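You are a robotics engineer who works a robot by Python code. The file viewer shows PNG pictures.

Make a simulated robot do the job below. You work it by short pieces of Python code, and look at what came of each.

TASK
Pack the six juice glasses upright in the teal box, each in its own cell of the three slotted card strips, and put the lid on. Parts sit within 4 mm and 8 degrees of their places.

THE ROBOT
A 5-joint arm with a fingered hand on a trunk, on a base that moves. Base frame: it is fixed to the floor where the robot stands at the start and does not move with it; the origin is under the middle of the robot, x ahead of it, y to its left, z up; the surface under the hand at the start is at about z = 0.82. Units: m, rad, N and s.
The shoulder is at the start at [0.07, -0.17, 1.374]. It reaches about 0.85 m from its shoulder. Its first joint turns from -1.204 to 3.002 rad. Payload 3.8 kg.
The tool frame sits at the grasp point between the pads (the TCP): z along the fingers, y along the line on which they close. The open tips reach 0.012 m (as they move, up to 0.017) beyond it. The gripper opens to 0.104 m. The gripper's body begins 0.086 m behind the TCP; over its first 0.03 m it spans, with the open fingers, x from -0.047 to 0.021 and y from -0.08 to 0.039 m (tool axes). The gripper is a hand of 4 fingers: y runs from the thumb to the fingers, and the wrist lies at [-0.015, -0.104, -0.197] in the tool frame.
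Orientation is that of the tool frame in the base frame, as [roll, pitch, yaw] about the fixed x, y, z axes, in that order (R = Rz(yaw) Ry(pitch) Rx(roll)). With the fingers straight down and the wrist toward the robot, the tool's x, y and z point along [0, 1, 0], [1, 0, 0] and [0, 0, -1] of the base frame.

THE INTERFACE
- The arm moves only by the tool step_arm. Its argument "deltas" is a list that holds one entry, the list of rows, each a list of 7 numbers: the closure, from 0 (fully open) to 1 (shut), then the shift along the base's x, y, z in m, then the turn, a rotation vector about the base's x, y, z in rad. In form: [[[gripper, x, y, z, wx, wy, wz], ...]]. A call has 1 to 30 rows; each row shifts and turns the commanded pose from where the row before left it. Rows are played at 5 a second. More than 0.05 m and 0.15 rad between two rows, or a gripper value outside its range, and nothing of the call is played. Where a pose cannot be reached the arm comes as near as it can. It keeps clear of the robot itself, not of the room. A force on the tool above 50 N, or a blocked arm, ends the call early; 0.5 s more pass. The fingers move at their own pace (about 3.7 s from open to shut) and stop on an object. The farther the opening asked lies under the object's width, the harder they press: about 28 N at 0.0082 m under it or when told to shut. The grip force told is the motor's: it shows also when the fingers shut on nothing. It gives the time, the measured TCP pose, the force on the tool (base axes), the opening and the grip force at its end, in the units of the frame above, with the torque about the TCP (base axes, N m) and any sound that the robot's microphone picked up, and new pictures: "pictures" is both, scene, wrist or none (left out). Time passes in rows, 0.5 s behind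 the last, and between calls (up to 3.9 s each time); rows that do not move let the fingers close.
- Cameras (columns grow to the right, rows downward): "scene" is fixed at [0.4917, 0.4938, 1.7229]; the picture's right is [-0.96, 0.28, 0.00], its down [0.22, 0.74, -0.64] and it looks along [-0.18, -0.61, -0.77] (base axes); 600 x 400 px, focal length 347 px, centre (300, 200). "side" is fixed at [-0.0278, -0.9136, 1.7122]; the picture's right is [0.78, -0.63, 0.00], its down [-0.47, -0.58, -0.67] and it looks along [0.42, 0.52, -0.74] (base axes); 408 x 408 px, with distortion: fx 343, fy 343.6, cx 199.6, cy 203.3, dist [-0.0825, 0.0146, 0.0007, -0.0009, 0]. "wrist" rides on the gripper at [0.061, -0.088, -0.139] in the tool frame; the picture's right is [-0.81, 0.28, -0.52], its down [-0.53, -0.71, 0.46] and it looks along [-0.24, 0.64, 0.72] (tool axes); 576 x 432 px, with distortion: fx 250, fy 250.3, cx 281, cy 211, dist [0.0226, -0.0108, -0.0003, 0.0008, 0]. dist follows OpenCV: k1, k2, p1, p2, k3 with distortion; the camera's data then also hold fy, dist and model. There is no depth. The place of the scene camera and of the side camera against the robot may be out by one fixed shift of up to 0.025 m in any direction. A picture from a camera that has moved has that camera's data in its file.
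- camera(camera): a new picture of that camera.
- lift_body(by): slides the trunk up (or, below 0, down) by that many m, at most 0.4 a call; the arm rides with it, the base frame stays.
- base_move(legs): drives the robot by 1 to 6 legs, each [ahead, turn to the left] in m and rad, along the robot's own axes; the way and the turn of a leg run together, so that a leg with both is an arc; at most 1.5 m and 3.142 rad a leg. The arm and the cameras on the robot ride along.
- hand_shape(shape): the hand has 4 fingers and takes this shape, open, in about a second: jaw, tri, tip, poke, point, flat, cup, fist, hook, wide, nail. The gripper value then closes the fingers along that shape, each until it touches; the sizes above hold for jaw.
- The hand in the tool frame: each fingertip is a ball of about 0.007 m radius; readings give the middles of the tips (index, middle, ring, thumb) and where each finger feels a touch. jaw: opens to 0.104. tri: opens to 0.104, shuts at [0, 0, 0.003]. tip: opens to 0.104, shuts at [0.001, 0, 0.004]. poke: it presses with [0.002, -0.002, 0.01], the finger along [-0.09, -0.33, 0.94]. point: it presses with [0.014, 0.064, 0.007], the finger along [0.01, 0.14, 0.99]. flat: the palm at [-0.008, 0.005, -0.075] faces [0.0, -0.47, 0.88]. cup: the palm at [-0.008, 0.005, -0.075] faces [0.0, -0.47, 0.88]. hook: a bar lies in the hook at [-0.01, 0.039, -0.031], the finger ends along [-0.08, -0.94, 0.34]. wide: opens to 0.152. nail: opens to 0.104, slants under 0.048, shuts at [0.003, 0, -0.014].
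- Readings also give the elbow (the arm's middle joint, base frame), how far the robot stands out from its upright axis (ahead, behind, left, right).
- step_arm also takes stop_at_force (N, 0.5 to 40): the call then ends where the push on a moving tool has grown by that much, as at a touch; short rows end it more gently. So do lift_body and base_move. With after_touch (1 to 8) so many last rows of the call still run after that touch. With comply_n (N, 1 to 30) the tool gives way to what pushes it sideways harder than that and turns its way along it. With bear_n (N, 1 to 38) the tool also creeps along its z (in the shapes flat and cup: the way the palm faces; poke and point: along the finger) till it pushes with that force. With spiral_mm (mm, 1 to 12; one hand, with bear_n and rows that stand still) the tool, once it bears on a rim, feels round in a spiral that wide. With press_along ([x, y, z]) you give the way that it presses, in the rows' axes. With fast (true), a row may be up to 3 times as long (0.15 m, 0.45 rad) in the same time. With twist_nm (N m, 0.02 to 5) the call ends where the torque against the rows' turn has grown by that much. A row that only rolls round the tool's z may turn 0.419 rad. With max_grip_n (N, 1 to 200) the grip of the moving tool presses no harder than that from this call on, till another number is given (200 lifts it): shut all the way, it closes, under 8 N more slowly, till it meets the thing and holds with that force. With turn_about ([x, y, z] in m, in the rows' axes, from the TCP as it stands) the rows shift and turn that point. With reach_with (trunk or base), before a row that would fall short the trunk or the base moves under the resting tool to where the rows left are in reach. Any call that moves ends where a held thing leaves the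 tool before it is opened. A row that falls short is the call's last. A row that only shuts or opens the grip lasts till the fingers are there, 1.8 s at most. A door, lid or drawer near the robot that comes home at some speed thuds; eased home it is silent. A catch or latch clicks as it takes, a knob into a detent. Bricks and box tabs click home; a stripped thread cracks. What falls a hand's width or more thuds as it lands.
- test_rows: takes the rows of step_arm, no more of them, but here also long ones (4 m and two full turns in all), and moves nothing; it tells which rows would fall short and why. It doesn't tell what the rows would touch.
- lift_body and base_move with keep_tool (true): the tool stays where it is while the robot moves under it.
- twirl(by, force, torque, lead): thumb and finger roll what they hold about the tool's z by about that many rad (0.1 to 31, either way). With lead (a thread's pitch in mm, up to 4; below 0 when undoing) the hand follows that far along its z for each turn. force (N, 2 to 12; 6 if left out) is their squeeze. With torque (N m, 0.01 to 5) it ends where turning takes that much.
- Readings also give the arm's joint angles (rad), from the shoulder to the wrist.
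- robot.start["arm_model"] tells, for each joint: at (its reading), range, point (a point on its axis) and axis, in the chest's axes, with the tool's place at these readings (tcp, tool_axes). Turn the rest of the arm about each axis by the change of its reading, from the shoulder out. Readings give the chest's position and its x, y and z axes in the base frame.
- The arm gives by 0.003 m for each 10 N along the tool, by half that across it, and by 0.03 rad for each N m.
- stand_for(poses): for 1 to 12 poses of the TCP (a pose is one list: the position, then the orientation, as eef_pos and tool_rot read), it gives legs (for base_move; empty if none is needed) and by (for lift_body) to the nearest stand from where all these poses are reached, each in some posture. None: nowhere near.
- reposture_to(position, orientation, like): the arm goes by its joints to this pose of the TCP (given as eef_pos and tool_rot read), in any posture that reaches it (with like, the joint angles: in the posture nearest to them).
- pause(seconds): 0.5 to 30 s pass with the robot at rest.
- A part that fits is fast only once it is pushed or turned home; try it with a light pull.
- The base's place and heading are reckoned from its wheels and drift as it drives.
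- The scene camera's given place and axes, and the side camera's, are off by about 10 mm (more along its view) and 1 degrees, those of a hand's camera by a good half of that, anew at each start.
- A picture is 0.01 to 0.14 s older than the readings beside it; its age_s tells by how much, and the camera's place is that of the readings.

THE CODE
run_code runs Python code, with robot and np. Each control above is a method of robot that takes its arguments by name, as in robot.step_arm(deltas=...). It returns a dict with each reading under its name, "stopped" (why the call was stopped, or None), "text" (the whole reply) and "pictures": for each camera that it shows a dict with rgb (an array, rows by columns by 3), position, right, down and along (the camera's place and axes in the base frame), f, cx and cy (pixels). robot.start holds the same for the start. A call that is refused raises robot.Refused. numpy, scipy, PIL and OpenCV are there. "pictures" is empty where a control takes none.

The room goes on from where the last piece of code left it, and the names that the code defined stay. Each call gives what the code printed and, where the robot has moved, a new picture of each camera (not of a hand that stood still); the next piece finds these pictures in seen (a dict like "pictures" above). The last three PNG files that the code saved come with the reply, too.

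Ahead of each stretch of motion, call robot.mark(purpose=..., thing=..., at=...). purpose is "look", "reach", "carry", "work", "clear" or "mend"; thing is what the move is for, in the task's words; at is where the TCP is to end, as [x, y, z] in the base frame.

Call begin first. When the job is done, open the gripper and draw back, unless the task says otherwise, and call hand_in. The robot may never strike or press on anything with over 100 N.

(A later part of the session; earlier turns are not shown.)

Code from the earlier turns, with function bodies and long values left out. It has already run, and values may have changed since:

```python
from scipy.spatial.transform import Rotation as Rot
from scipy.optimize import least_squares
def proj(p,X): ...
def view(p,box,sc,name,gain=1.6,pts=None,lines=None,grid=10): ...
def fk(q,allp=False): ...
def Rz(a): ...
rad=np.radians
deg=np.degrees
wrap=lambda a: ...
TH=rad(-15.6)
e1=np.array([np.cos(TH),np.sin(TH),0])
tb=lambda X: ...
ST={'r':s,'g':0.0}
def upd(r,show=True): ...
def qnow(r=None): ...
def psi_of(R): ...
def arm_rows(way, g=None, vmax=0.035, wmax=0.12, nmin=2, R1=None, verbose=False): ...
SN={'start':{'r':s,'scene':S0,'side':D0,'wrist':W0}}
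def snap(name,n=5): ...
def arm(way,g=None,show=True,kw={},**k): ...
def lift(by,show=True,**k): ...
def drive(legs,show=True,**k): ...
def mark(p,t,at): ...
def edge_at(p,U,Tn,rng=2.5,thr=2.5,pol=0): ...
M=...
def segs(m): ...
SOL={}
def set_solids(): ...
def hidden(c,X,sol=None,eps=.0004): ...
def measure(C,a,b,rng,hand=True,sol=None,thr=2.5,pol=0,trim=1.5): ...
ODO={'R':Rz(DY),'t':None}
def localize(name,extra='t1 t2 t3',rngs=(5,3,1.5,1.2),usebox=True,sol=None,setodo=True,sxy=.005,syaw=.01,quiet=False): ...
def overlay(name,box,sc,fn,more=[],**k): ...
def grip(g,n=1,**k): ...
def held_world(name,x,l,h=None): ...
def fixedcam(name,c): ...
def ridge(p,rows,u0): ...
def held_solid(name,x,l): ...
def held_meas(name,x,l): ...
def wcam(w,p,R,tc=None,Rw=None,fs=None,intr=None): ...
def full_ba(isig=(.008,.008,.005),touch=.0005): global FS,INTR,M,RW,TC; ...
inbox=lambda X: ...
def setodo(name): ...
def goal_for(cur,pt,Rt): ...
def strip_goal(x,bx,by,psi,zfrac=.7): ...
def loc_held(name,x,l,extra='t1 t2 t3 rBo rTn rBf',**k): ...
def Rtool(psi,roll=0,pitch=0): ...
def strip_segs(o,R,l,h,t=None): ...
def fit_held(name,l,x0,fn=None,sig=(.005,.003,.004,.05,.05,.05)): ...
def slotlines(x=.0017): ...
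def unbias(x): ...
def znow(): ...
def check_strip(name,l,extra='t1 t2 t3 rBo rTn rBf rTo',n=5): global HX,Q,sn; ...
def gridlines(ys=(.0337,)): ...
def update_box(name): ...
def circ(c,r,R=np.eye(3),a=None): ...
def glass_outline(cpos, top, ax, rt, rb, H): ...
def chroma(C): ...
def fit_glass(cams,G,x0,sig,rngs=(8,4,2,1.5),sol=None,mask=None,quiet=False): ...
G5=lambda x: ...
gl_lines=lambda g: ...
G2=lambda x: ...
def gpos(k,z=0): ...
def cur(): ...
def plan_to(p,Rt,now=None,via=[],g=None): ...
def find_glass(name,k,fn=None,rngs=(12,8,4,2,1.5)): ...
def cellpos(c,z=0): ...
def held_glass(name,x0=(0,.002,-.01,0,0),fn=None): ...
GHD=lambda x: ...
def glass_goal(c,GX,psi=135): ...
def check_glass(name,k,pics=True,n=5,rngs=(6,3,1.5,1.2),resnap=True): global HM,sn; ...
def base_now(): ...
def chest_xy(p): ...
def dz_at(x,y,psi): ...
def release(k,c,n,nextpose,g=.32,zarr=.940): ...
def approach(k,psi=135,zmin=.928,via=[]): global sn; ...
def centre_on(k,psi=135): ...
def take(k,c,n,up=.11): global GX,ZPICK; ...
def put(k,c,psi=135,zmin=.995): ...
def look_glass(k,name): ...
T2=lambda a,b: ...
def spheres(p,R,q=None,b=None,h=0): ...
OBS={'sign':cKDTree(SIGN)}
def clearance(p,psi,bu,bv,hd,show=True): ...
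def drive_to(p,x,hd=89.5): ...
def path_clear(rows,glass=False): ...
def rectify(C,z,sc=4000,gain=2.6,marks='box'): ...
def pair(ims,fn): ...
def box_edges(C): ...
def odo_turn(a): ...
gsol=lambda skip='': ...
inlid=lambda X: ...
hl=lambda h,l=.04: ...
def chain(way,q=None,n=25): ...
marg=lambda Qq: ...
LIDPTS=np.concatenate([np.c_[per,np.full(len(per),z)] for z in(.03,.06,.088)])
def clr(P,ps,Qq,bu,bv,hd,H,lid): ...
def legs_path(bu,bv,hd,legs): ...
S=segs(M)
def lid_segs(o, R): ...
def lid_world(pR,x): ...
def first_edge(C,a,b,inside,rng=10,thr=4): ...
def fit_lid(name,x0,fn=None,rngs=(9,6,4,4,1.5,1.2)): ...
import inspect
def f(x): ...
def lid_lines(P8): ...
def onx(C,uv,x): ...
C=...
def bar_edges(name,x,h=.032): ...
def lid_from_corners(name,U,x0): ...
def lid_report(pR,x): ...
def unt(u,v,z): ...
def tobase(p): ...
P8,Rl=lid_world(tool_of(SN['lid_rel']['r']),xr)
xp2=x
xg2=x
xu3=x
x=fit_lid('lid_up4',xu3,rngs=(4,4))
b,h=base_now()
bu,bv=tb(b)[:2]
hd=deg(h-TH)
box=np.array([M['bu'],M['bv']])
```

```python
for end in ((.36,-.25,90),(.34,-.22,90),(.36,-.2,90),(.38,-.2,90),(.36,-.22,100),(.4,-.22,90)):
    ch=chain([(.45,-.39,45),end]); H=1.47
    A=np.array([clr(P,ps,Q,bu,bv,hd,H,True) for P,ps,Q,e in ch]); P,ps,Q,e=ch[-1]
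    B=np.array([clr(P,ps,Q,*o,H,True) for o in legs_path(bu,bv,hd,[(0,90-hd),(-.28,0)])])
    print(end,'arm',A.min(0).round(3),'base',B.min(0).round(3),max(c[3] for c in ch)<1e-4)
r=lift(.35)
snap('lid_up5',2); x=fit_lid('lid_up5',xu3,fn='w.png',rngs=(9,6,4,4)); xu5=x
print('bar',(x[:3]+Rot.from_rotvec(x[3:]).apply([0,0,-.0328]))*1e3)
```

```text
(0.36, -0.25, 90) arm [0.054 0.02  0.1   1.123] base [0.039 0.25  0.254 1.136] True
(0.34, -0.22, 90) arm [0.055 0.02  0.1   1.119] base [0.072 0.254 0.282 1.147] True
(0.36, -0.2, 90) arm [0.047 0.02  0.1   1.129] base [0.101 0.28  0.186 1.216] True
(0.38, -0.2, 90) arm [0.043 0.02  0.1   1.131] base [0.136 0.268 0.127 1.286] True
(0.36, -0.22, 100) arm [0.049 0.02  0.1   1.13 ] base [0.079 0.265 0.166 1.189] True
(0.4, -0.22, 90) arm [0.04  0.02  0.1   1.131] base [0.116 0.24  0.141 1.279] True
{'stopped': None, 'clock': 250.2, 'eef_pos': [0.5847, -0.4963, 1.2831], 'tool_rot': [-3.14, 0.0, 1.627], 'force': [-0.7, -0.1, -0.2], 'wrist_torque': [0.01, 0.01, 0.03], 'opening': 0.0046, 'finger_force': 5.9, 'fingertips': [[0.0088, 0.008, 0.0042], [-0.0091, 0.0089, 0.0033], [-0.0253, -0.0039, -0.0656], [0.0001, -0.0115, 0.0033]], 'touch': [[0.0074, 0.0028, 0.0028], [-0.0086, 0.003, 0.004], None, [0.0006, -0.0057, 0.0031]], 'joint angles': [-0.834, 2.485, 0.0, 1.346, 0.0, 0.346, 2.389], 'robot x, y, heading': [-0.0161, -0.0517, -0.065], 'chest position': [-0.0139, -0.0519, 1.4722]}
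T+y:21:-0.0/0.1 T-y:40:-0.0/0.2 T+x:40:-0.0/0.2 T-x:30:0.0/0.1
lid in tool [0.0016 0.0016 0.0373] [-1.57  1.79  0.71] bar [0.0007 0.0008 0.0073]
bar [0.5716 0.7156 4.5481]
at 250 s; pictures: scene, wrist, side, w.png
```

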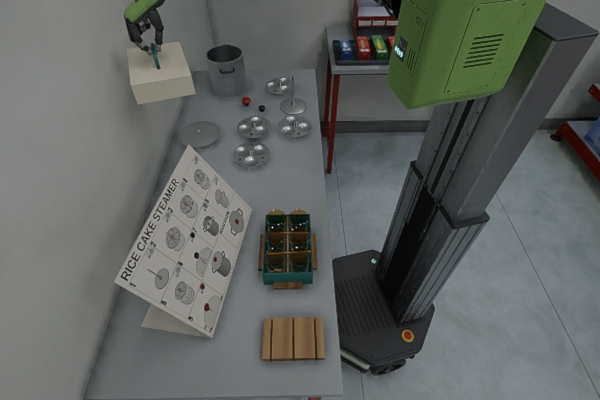

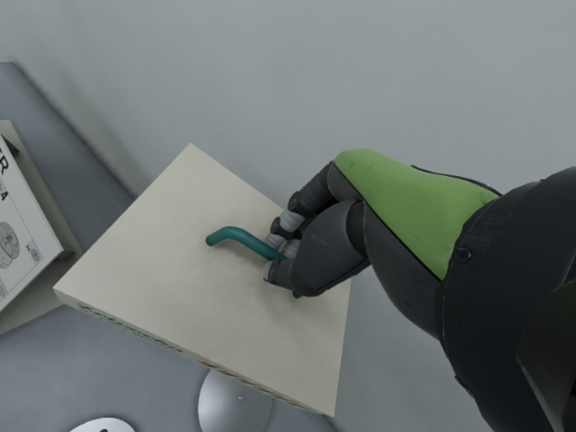

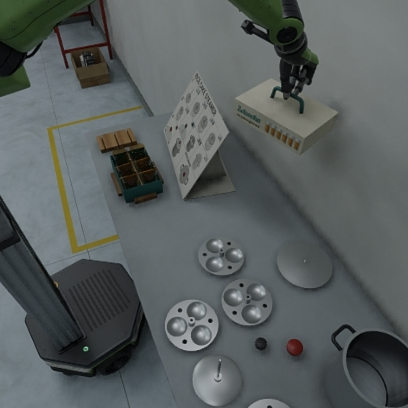

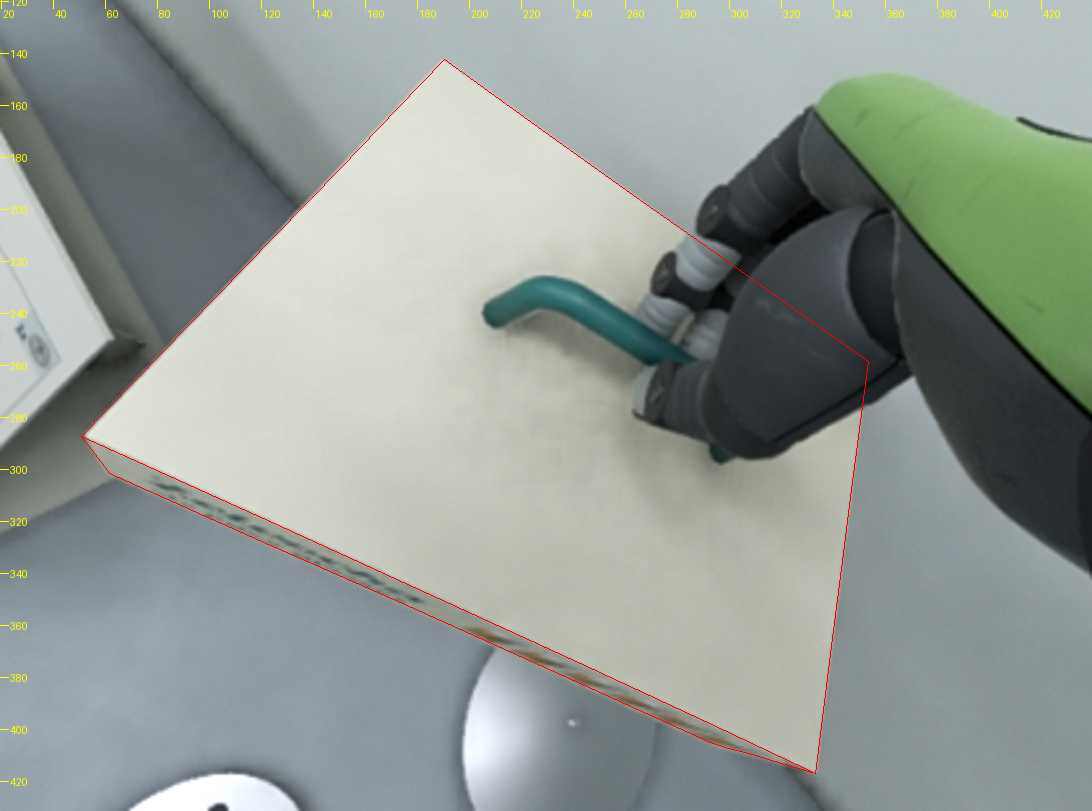

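```python
way=[(.45,-.39,45),(.34,-.225,90)]
rows,P,Q=arm_rows(way,vmax=.028,wmax=.1,verbose=True); print(robot.test_rows(deltas=[rows])['text'][:400])
def lid_clear(rows):
    p,R=cur(); o=[]
    for r_ in rows:
        p=p+ODO['R']@r_[1:4]; R=Rot.from_rotvec(ODO['R']@r_[4:]).as_matrix()@R; X=LIDPTS@R.T+p
        o.append([OBS['sign'].query(X)[0].min(),(.825-X@e1).min(),X[:,2].min()])
    return np.array(o).min(0)
c=lid_clear(rows); print(c); path_clear(rows)
assert c[0]>.04 and c[1]>.018
r=arm(way,vmax=.028,wmax=.1)
snap('lid_in',2); x=fit_lid('lid_in',xu5,fn='w.png',rngs=(9,6,4,4)); xi=x
print('bar',(x[:3]+Rot.from_rotvec(x[3:]).apply([0,0,-.0328]))*1e3)
```

```text
rows 23 end [ 0.34   -0.225  -0.3295] [-0.8809  2.2724  2.1472  0.3308  0.9408] z range 1.0972 1.2827 1.1427
every row is in reach
fingertips at the last pose, as now bent (base frame): [[0.303, -0.29, 1.139], [0.32, -0.29, 1.14], [0.335, -0.304, 1.209], [0.31, -0.31, 1.141]]
[0.0612 0.0218 1.0097]
path clearance {'sign': 0.15, 'pot': 0.42, 'wall': 0.054}
rows 23 end [ 0.34   -0.225  -0.3295] [-0.8809  2.2724  2.1472  0.3308  0.9408] z range 1.0972 1.2827 1.1427
{'stopped': None, 'clock': 253.1, 'eef_pos': [0.3908, -0.4601, 1.1209], 'tool_rot': [-3.141, -0.002, 2.403], 'force': [0.8, 0.2, -0.5], 'wrist_torque': [0.01, 0.03, -0.03], 'opening': 0.0046, 'finger_force': 5.8, 'fingertips': [[0.0084, 0.0081, 0.004], [-0.0091, 0.0089, 0.0033], [-0.0253, -0.0039, -0.0656], [0.0001, -0.0115, 0.0033]], 'touch': [[0.0085, 0.0028, 0.0027], [-0.0092, 0.0038, 0.0044], None, [0.0001, -0.0064, 0.0033]], 'joint angles': [-0.883, 2.002, 0.0, 1.696, 0.0, 0.421, 1.278], 'out of reach, approached as far as the arm can': "row 13 (row 13: the arm can't take that pose from this posture; short by 0.013 m and 0.052 rad)", "joints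 allow a turn about the tool's z of": [0.0, 0.0], 'robot x, y, heading': [-0.0161, -0.0517, -0.065], 'chest position': [-0.014, -0.052, 1.4719]}
chest-frame tcp [ 0.4307 -0.3811 -0.3515] psi 51.49 tilt [0.01 0.06] err mm [  90.7 -156.1  -22. ] None
T+y:22:-0.0/0.5 T-y:40:-0.0/0.2 T+x:40:-0.0/0.2 T-x:28:0.0/0.1
lid in tool [0.002  0.0016 0.0372] [-1.81  3.04 -1.69] bar [0.0004 0.0007 0.0073]
bar [0.2731 0.5847 4.5045]
at 253 s; pictures: scene, wrist, side, w.png
```

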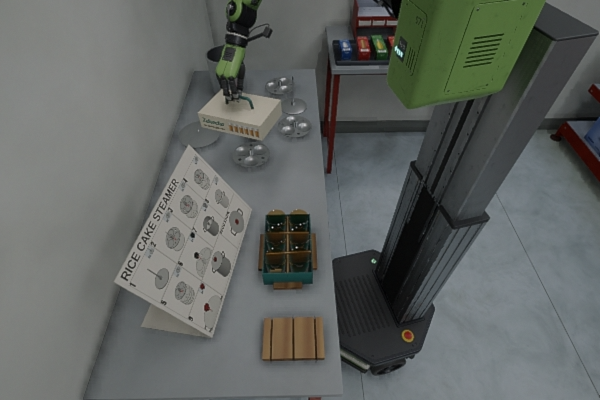

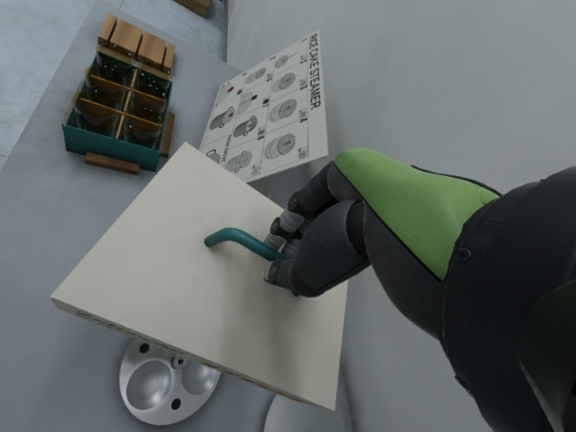

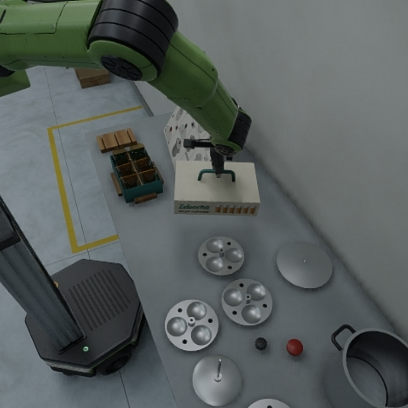

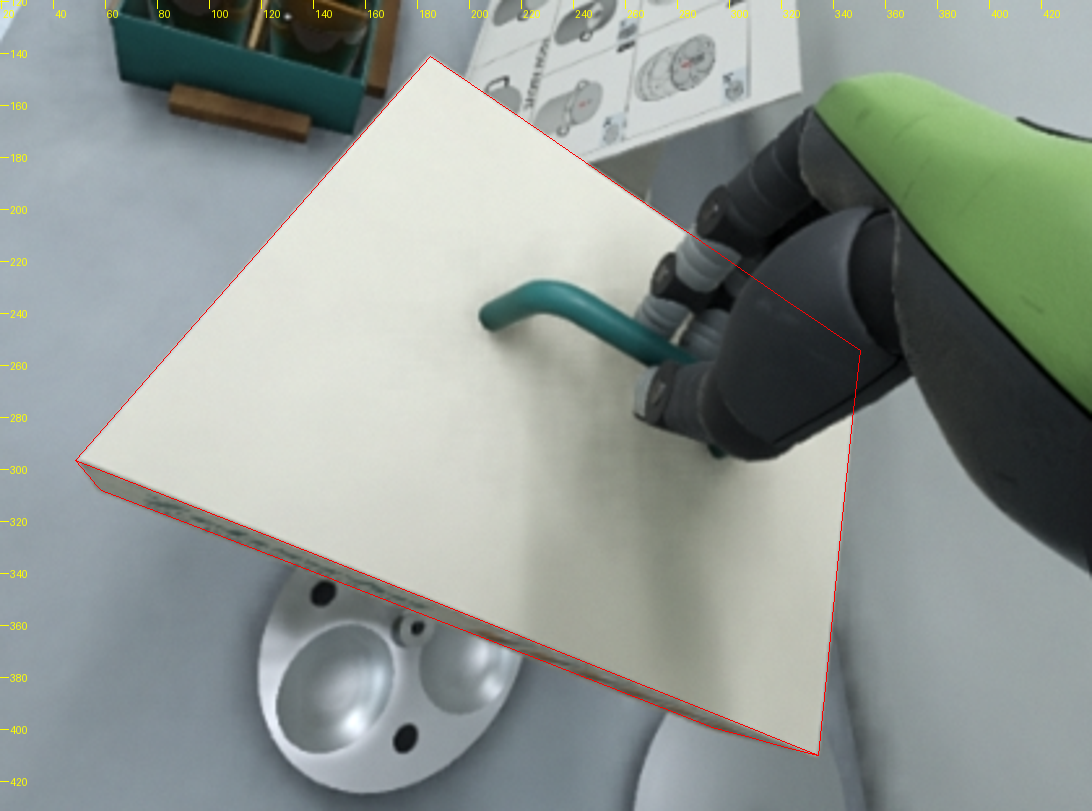

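```python
print(ST['r']['text'])
p0=np.array(SN['lid_up5']['r']['eef_pos']); print(p0+np.cumsum(np.array(rows)[:,1:4],0)[10:15], np.cumsum(np.array(rows)[:,6])[10:15]+1.627)
way=[(.34,-.225,90)]
rows,P,Q=arm_rows(way,vmax=.022,wmax=.07,verbose=True); print(robot.test_rows(deltas=[rows])['text'][:400]); print(lid_clear(rows)); print(np.array(ST['r']['eef_pos'])+np.array(rows)[:,1:4].sum(0))
for P_,ps,Q_,e in chain(way,n=10): print(P_,round(ps,1),Q_)
```

```text
clock: 253.1
eef_pos: [0.3908, -0.4601, 1.1209]
tool_rot: [-3.141, -0.002, 2.403]
force: [0.8, 0.2, -0.5]
wrist_torque: [0.01, 0.03, -0.03]
opening: 0.0046
finger_force: 5.8
shape: tri
fingertips: [[0.0084, 0.0081, 0.004], [-0.0091, 0.0089, 0.0033], [-0.0253, -0.0039, -0.0656], [0.0001, -0.0115, 0.0033]]
touch: [[0.0085, 0.0028, 0.0027], [-0.0092, 0.0038, 0.0044], -, [0.0001, -0.0064, 0.0033]]
joint angles: [-0.883, 2.002, 0.0, 1.696, 0.0, 0.421, 1.278]
elbow: [0.1534, -0.5403, 1.5382]
out of reach, approached as far as the arm can: row 13 (row 13: the arm can't take that pose from this posture; short by 0.013 m and 0.052 rad)
joints allow a turn about the tool's z of: [0.0, 0.0]
trunk travel left (down, up): [-0.925, 0.015]
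robot x, y, heading: [-0.0161, -0.0517, -0.065]
stands out: [0.487, 0.272, 0.309, 0.554]
chest position: [-0.014, -0.052, 1.4719]
chest axes: [[0.9979, -0.0655, 0.0], [0.0655, 0.9979, 0.0003], [0.0, -0.0003, 1.0]]
[[ 0.4175 -0.4716  1.1396]
 [ 0.3993 -0.4653  1.1256]
 [ 0.3824 -0.4536  1.1138]
 [ 0.3668 -0.437   1.1048]
 [ 0.3527 -0.4162  1.0991]] [2.2504 2.35   2.4496 2.5492 2.6488]
rows 13 end [ 0.34   -0.225  -0.3295] [-0.8809  2.2724  2.1472  0.3308  0.9408] z range 1.113 1.1424 1.1424
would fall short: row 8 (row 8: the arm can't take that pose from this posture; short by 0.01 m and 0.035 rad; no clear posture reaches the last pose from here; it does with the tool turned by [0.175, -0.192, 0.0] rad about the base axes; with reach_with the robot looks for a place from which the rows are in reach)
fingertips at the last pose, as now bent (base frame): [[0.305, -0.29, 1.136], [0.3
[0.0628 0.1968 1.0256]
[ 0.3105 -0.2984  1.1432]
[ 0.4206 -0.3637 -0.3554] 55.8 [-0.8935  2.0152  1.7419  0.4126  1.224 ]
[ 0.4105 -0.3464 -0.3578] 60.0 [-0.9024  2.0323  1.7881  0.4044  1.1739]
[ 0.4005 -0.3291 -0.3589] 64.3 [-0.9103  2.0535  1.835   0.3949  1.1271]
[ 0.3904 -0.3117 -0.3588] 68.6 [-0.9165  2.0789  1.8828  0.3843  1.0838]
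[ 0.3803 -0.2944 -0.3571] 72.9 [-0.9202  2.1085  1.9318  0.3728  1.0444]
[ 0.3702 -0.277  -0.3538] 77.2 [-0.9203  2.1425  1.9823  0.3607  1.0095]
[ 0.3602 -0.2597 -0.3485] 81.4 [-0.9153  2.1809  2.0347  0.3487  0.9798]
[ 0.3501 -0.2423 -0.3407] 85.7 [-0.9033  2.2241  2.0894  0.3381  0.9563]
[ 0.34   -0.225  -0.3295] 90.0 [-0.8809  2.2724  2.1472  0.3308  0.9408]
at 253 s; pictures: scene, wrist, side
```

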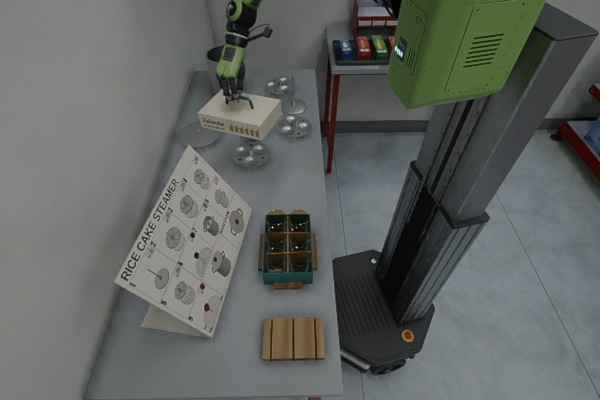

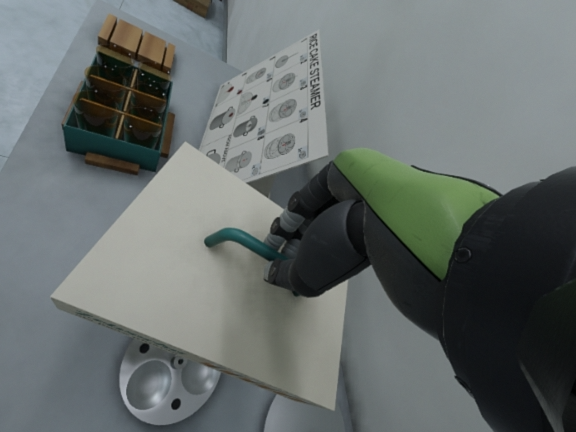

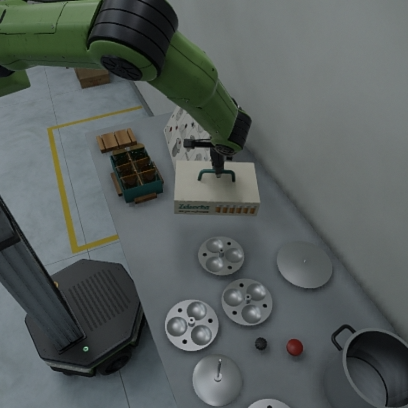

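```python
for dz in (-.002,-.004,-.008,-.015,.004):
    R_=np.array(rows); R_[:,3]+=dz/len(R_); print(dz,robot.test_rows(deltas=[R_.tolist()])['text'][:150].split('\n')[0])
```

```text
-0.002 would fall short: row 5, 10, 13 (row 5: the arm can't take that pose from this posture; short by 0.018 m and 0.07 rad; no clear posture reaches the la
-0.004 would fall short: row 4 (row 4: the arm can't take that pose from this posture; short by 0.009 m and 0.035 rad; no clear posture reaches the last pose
-0.008 would fall short: row 3 (row 3: the arm can't take that pose from this posture; short by 0.008 m and 0.035 rad; no clear posture reaches the last pose
-0.015 would fall short: row 2, 6, 11 (row 2: the arm can't take that pose from this posture; short by 0.009 m and 0.035 rad; no clear posture reaches the la
0.004 every row is in reach
at 253 s; pictures: scene, wrist, side
```

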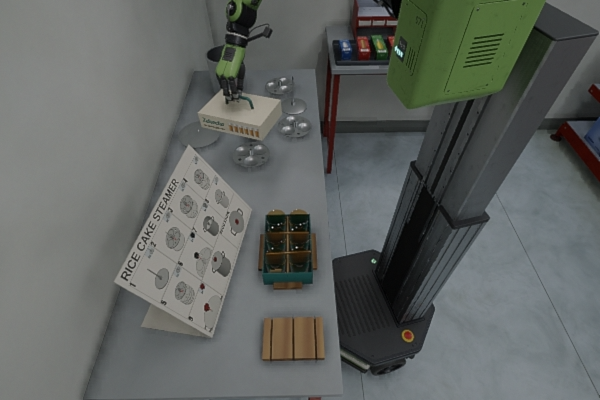

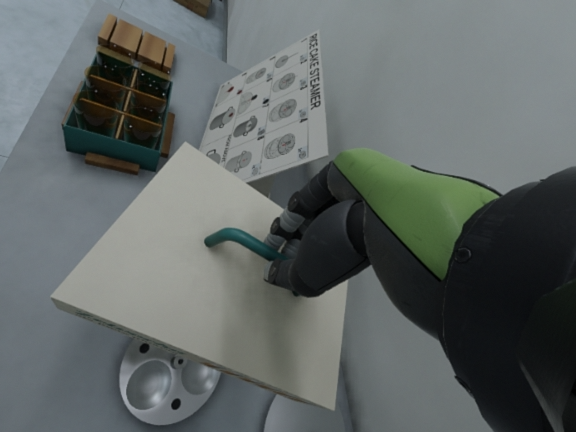

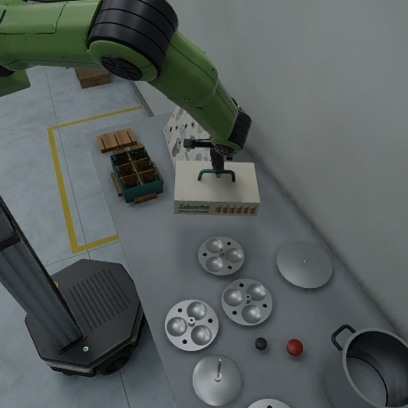

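```python
def centre_rows(rows,offs=np.arange(-.004,.0081,.001)):
    ok=[]
    for dz in offs:
        R_=np.array(rows); R_[0,3]+=dz
        if robot.test_rows(deltas=[R_.tolist()])['text'].startswith('every row'): ok.append(dz)
    print('ok offsets',np.round(ok,4)); R_=np.array(rows); R_[0,3]+=np.median(ok); return R_.tolist(),len(ok)
rows2,n=centre_rows(rows); assert n>=2
r=upd(robot.step_arm(deltas=[rows2]),True); p,R=fk(qnow()); print(p,deg(psi_of(R)))
snap('lid_in2',2); x=fit_lid('lid_in2',xi,rngs=(9,6,4,4)); xi2=x
print('bar',(x[:3]+Rot.from_rotvec(x[3:]).apply([0,0,-.0328]))*1e3)
```

```text
ok offsets [0.002 0.003 0.004 0.005]
{'stopped': None, 'clock': 256.3, 'eef_pos': [0.3113, -0.3, 1.1455], 'tool_rot': [3.141, 0.003, 3.075], 'force': [-1.0, 0.2, -0.6], 'wrist_torque': [0.01, -0.02, 0.0], 'opening': 0.0047, 'finger_force': 5.7, 'fingertips': [[0.0084, 0.0081, 0.004], [-0.0091, 0.0089, 0.0033], [-0.0253, -0.0039, -0.0656], [-0.0006, -0.0129, 0.0033]], 'touch': [[0.0081, 0.0028, 0.0026], [-0.0092, 0.0033, 0.0045], None, [-0.0007, -0.0065, 0.0032]], 'joint angles': [-0.878, 2.272, 0.0, 2.147, 0.0, 0.33, 0.942], "joints allow a turn about the tool's z of": [0.0, 0.0], 'robot x, y, heading': [-0.0161, -0.0517, -0.065], 'chest position': [-0.0142, -0.0522, 1.4738]}
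[ 0.341  -0.2254 -0.3288] 89.89961844794196
T+y:21:-0.0/0.1 T-y:39:0.0/0.2 T+x:40:-0.0/0.1 T-x:29:-0.0/0.8
lid in tool [0.0016 0.0022 0.0374] [-3.51  1.49  0.32] bar [0.0008 0.0003 0.0074]
bar [0.7167 0.1739 4.6362]
at 256 s; pictures: scene, wrist, side
```

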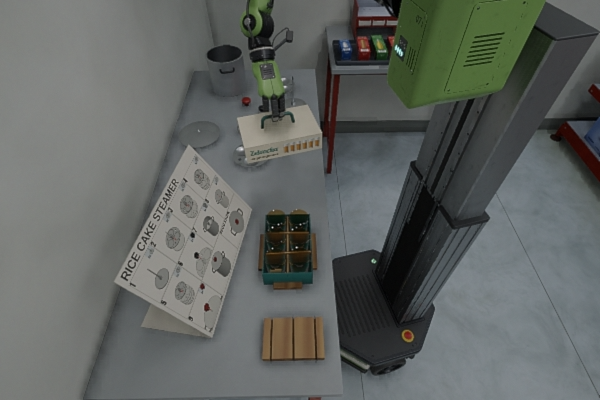

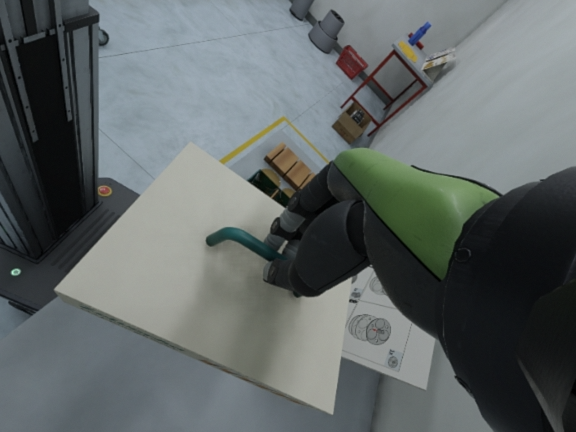

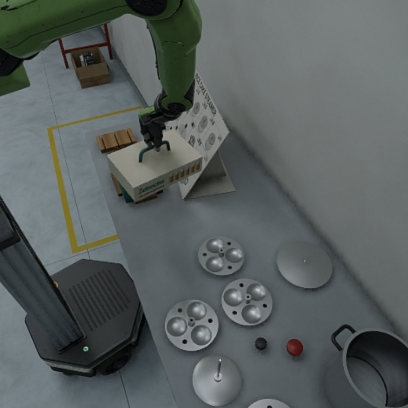

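```python
b,h=base_now(); r=drive([(0,wrap(TH+rad(90)-h)),(-.29,0)])
b,h=base_now(); print(tb(b),deg(h-TH),chest_xy(unt(M['bu'],M['bv'],0)))
snap('lid_box',3); x=fit_lid('lid_box',xi2,rngs=(9,6,4,4)); xb=x
print('bar',(x[:3]+Rot.from_rotvec(x[3:]).apply([0,0,-.0328]))*1e3); lid_report(cur(),x)
```

```text
{'stopped': None, 'clock': 261.8, 'eef_pos': [0.2193, -0.0586, 1.1443], 'tool_rot': [3.141, 0.001, -1.84], 'force': [0.6, 1.0, -1.7], 'wrist_torque': [-0.01, 0.05, 0.02], 'opening': 0.0047, 'finger_force': 6.3, 'fingertips': [[0.0084, 0.0081, 0.004], [-0.0091, 0.0089, 0.0033], [-0.0253, -0.0039, -0.0656], [-0.0006, -0.0129, 0.0033]], 'touch': [[0.0082, 0.0034, 0.0029], [-0.0087, 0.0029, 0.0037], None, [0.0003, -0.0072, 0.0033]], 'joint angles': [-0.874, 2.274, 0.0, 2.147, 0.0, 0.333, 0.948], 'robot x, y, heading': [-0.0876, -0.3344, 1.302], 'chest position': [-0.0894, -0.3287, 1.4714]}
[ 0.0094 -0.3375  0.    ] 92.24969854144399 [ 0.3743 -0.359 ]
T+y:21:-0.0/0.0 T-y:40:0.0/0.1 T+x:40:-0.0/0.2 T-x:29:0.0/0.1
lid in tool [0.0016 0.0018 0.0374] [-2.28  2.47 -0.6 ] bar [0.0003 0.0006 0.0075]
bar [0.147  0.5053 4.6671]
lid top centre [0.2157 0.0093 1.1069] bottom centre [0.2136 0.0069 1.0518] yaw -177.33 tilt [-2.21 -2.5 ] bottom z [1.0593 1.0533 1.0443 1.0503]
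at 262 s; pictures: scene, wrist, side
```

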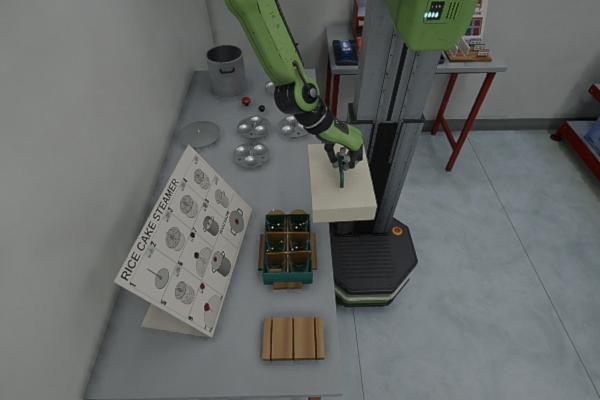

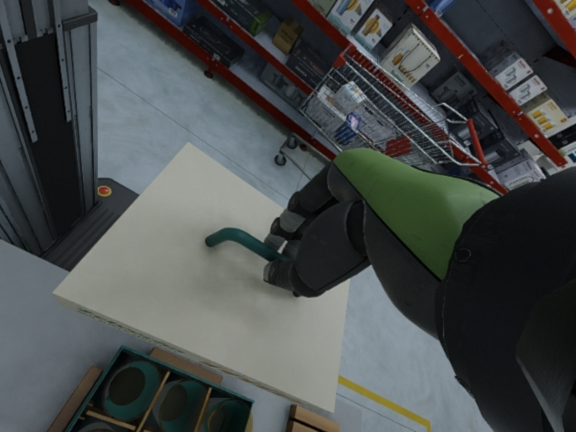

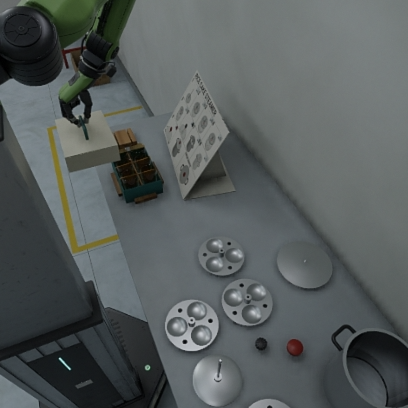

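```python
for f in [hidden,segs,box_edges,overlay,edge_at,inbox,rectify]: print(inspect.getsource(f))
print({k:(type(v),np.shape(v)) for k,v in SOL.items()})
C=wcam(SN['lid_box']['wrist'],*cur()); S=segs(M)
view(C,(0,230,440,432),3,'w.png',lines=[v for k,v in S.items() if k[0] in 'btr'],gain=1.8,grid=20)
P8,Rl=lid_world(cur(),xb)
view(fixedcam('lid_box','scene'),(250,130,390,300),6,'c.png',lines=lid_lines(P8),gain=1.4)
view(fixedcam('lid_box','side'),(40,100,180,220),8,'s.png',lines=lid_lines(P8),gain=1.4)
```

```text
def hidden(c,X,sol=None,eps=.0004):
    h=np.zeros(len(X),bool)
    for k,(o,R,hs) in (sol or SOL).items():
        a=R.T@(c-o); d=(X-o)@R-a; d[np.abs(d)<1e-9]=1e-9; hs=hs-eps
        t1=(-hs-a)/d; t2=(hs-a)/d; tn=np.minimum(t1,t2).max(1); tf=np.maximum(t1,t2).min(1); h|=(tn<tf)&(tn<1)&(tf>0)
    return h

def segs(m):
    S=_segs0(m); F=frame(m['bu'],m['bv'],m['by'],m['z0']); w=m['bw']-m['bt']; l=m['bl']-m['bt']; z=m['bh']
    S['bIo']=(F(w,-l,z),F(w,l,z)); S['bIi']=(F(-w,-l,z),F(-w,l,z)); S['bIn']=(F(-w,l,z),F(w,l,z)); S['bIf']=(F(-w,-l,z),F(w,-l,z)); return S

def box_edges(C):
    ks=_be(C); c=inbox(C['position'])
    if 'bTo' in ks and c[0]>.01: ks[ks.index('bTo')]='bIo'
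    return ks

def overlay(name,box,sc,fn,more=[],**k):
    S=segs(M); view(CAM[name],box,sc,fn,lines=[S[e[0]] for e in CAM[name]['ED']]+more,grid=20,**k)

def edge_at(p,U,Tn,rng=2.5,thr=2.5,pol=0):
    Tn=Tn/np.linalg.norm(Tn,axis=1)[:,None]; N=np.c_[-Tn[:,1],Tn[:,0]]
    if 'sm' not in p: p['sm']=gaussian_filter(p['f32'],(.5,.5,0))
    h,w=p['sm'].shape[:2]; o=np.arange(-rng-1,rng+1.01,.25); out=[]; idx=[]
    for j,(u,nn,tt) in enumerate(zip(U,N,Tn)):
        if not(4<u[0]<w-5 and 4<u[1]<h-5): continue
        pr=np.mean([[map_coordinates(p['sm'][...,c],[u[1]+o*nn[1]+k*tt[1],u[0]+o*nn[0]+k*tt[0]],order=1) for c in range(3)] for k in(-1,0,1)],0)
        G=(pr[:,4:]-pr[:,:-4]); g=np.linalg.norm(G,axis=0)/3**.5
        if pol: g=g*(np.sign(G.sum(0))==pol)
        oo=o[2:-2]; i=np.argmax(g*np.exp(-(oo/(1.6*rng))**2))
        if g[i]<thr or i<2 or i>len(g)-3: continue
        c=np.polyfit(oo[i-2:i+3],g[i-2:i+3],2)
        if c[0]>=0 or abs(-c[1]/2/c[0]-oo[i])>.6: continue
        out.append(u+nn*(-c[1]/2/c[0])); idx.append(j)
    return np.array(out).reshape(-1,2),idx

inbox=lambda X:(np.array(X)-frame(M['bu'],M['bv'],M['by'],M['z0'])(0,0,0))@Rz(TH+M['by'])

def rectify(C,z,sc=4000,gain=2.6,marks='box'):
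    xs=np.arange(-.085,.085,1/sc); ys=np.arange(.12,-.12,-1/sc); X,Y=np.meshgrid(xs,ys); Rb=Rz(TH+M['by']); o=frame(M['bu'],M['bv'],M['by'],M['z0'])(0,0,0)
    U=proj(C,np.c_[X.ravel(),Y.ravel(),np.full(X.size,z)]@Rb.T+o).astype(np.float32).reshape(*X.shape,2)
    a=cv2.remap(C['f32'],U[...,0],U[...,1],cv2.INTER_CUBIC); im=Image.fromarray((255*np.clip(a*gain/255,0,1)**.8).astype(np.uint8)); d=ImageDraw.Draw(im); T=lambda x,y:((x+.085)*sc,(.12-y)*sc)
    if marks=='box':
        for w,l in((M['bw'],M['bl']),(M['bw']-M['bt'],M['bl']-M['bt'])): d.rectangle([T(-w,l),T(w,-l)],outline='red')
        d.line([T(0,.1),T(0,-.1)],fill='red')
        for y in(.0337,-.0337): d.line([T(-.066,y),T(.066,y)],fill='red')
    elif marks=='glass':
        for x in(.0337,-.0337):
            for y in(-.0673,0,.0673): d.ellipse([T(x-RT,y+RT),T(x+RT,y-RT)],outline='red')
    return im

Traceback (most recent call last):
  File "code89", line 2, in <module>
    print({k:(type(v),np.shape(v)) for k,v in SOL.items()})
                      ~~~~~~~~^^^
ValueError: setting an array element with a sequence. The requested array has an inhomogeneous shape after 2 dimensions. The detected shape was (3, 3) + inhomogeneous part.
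at 262 s; pictures: none, as the robot has not moved
```

```python
print({k:(tb(v[0]),v[2]) for k,v in SOL.items()})
C=wcam(SN['lid_box']['wrist'],*cur()); S=segs(M); print(list(S), box_edges(C))
view(C,(0,230,440,432),3,'w.png',lines=[S[k] for k in box_edges(C)+'t1 t2 t3 rBf rTn'.split()],gain=1.8,grid=20)
P8,Rl=lid_world(cur(),xb)
view(fixedcam('lid_box','scene'),(250,130,390,300),6,'c.png',lines=lid_lines(P8),gain=1.4)
view(fixedcam('lid_box','side'),(40,100,180,220),8,'s.png',lines=lid_lines(P8),gain=1.4)
```

```text
{'bw1': (array([0.4209, 0.0509, 0.8463]), array([0.0017, 0.1026, 0.0302])), 'bl1': (array([0.353 , 0.1515, 0.8463]), array([0.0691, 0.0017, 0.0302])), 'cw1': (array([0.4316, 0.051 , 0.8231]), array([0.012, 0.068, 0.011])), 'cl1': (array([0.353 , 0.1622, 0.8231]), array([0.047, 0.012, 0.011])), 'bw-1': (array([0.2861, 0.0503, 0.8463]), array([0.0017, 0.1026, 0.0302])), 'bl-1': (array([ 0.3539, -0.0502,  0.8463]), array([0.0691, 0.0017, 0.0302])), 'cw-1': (array([0.2754, 0.0503, 0.8231]), array([0.012, 0.068, 0.011])), 'cl-1': (array([ 0.354 , -0.0609,  0.8231]), array([0.047, 0.012, 0.011])), 'rack': (array([0.3396, 0.3079, 0.8265]), array([0.0756, 0.0502, 0.0104])), 'Lb': (array([0.3546, 0.0502, 0.8471]), array([0.0017, 0.0987, 0.029 ])), 'Mb': (array([0.3545, 0.0839, 0.8471]), array([0.065 , 0.0017, 0.029 ])), 'Ib': (array([0.3536, 0.0169, 0.8471]), array([0.065 , 0.0017, 0.029 ])), 'lid': (array([ 0.6948, -0.2943,  0.8437]), array([0.0738, 0.1077, 0.0276]))}
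['bTo', 'bTi', 'bTn', 'bTf', 'bBo', 'bBi', 'bBn', 'bBf', 'bVno', 'bVfo', 'bVni', 'bVfi', 'rTo', 'rTi', 'rTn', 'rTf', 'rBo', 'rBi', 'rBn', 'rBf', 'rVno', 'rVfo', 'rVni', 'rVfi', 'dTo', 'dTi', 'dTn', 'dTf', 'dBo', 'dBi', 'dBn', 'dBf', 'dVno', 'dVfo', 'dVni', 'dVfi', 'LTi', 'LTo', 'LBo', 'LVf', 'LVn', 'MTi', 'MTo', 'MBo', 'MVf', 'MVn', 'ITi', 'ITo', 'IBo', 'IVf', 'IVn', 't1', 't2', 't3', 'bIo', 'bIi', 'bIn', 'bIf'] ['bTo', 'bTi', 'bTn', 'bTf']
at 262 s; pictures: w.png, c.png, s.png
```

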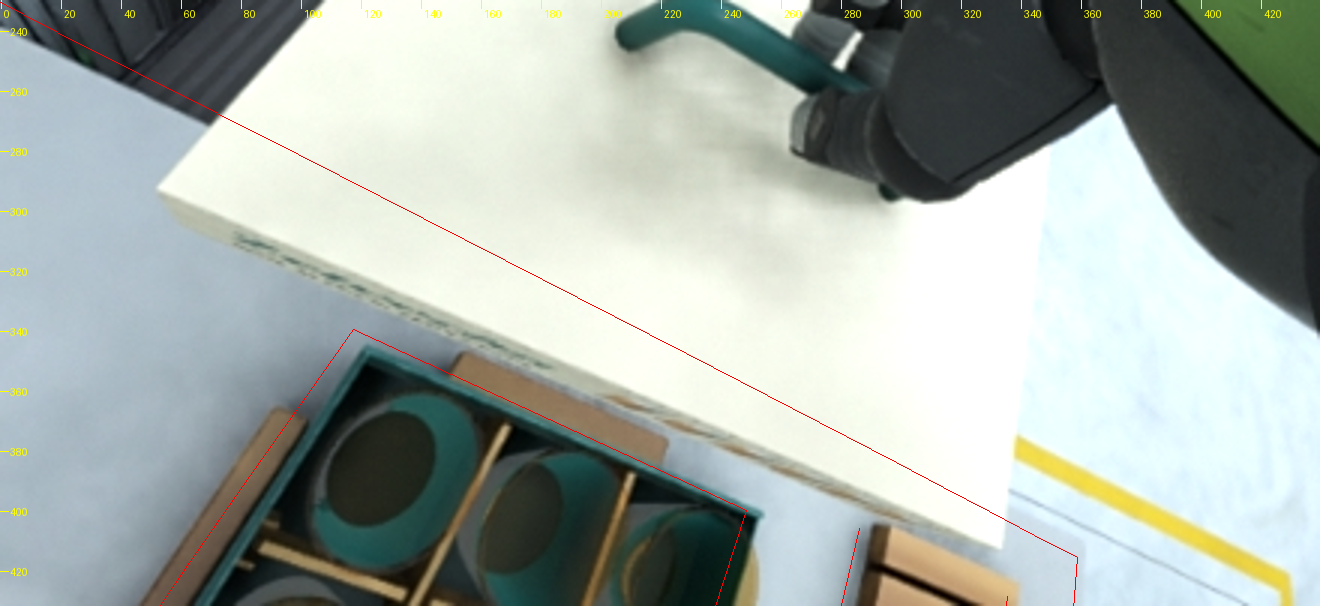

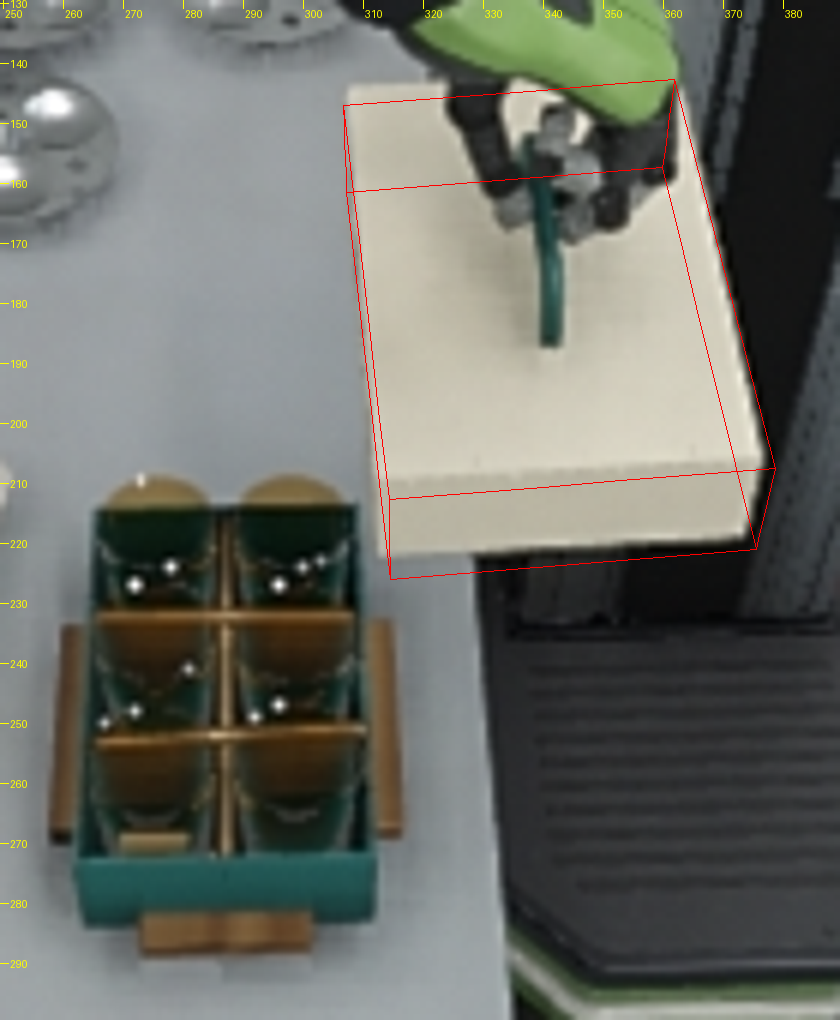

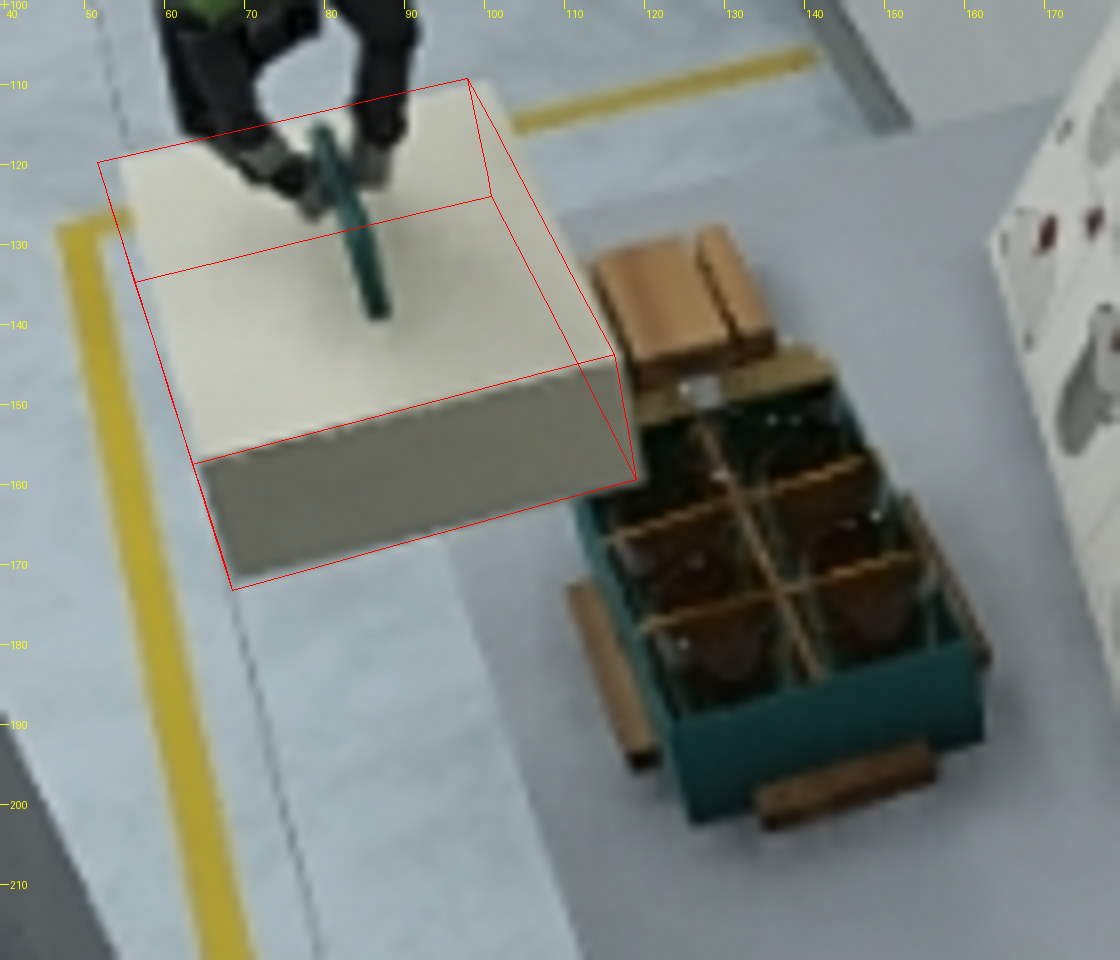

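```python
def set_lid_occ(pR,x,pad=.004):
    P8,Rl=lid_world(pR,x); SOL['lid']=(P8.mean(0),Rl,np.array([M['dl'],M['dw'],M['dh']/2])+pad)
b,h=base_now(); p,R=cur(); w=SN['lid_box']['wrist']; S=segs(M)
PX=[S['bTi'][0],S['bTi'][1]]; UU=np.array([[121.3,344.5],[254,400.5]])
if proj(C,PX)[0,0]>proj(C,PX)[1,0]: PX=PX[::-1]
f=lambda y:np.r_[(proj(wcam(w,b+Rz(y[2])@(p-b)+[y[0],y[1],0],Rz(y[2])@R),PX)-UU).ravel(),y[:2]/.02]
y=least_squares(f,np.zeros(3),x_scale=.01).x; print(y)
odo_turn(y[2]); ODO['t']=ODO['t']+[y[0],y[1],0]
set_lid_occ(cur(),xb)
p,R=localize('lid_box',extra='t1 t2 t3 rBf rTn',rngs=(2,1.5,1.2))
overlay('lid_box',(0,230,440,432),3,'w.png',gain=1.8)
P8,Rl=lid_report((p,R),xb)
view(fixedcam('lid_box','scene'),(250,130,390,300),6,'c.png',lines=lid_lines(P8)+[S[k] for k in 'bTo bTi bTn bTf bBn'.split()],gain=1.4)
view(fixedcam('lid_box','side'),(40,100,180,220),8,'s.png',lines=lid_lines(P8)+[S[k] for k in 'bTo bTi bTn bTf bBf'.split()],gain=1.4)
b,h=base_now(); print(tb(b),deg(h-TH),chest_xy(unt(M['bu'],M['bv'],0)))
```

```text
[-0.0099  0.0009 -0.0237]
bTi:40:0.1/0.2 bTn:7:0.0/0.1 bTf:22:-0.0/0.1 t2:2:0.2/0.2 t3:6:0.1/0.1 rBf:6:-0.1/0.1
loc lid_box shift [-0.0012  0.0003 -0.0001] [-0.     -0.0001  0.0072] -> tcp [0.2138 0.0045 1.1436] psi 181.12 tilt [-0.07  0.01]
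lid top centre [0.212  0.0029 1.1062] bottom centre [0.2098 0.0005 1.0511] yaw -178.33 tilt [-2.29 -2.51] bottom z [1.0587 1.0527 1.0435 1.0496]
[ 0.0009 -0.3405  0.    ] 91.3064676768855 [ 0.383  -0.3614]
at 262 s; pictures: w.png, c.png, s.png
```

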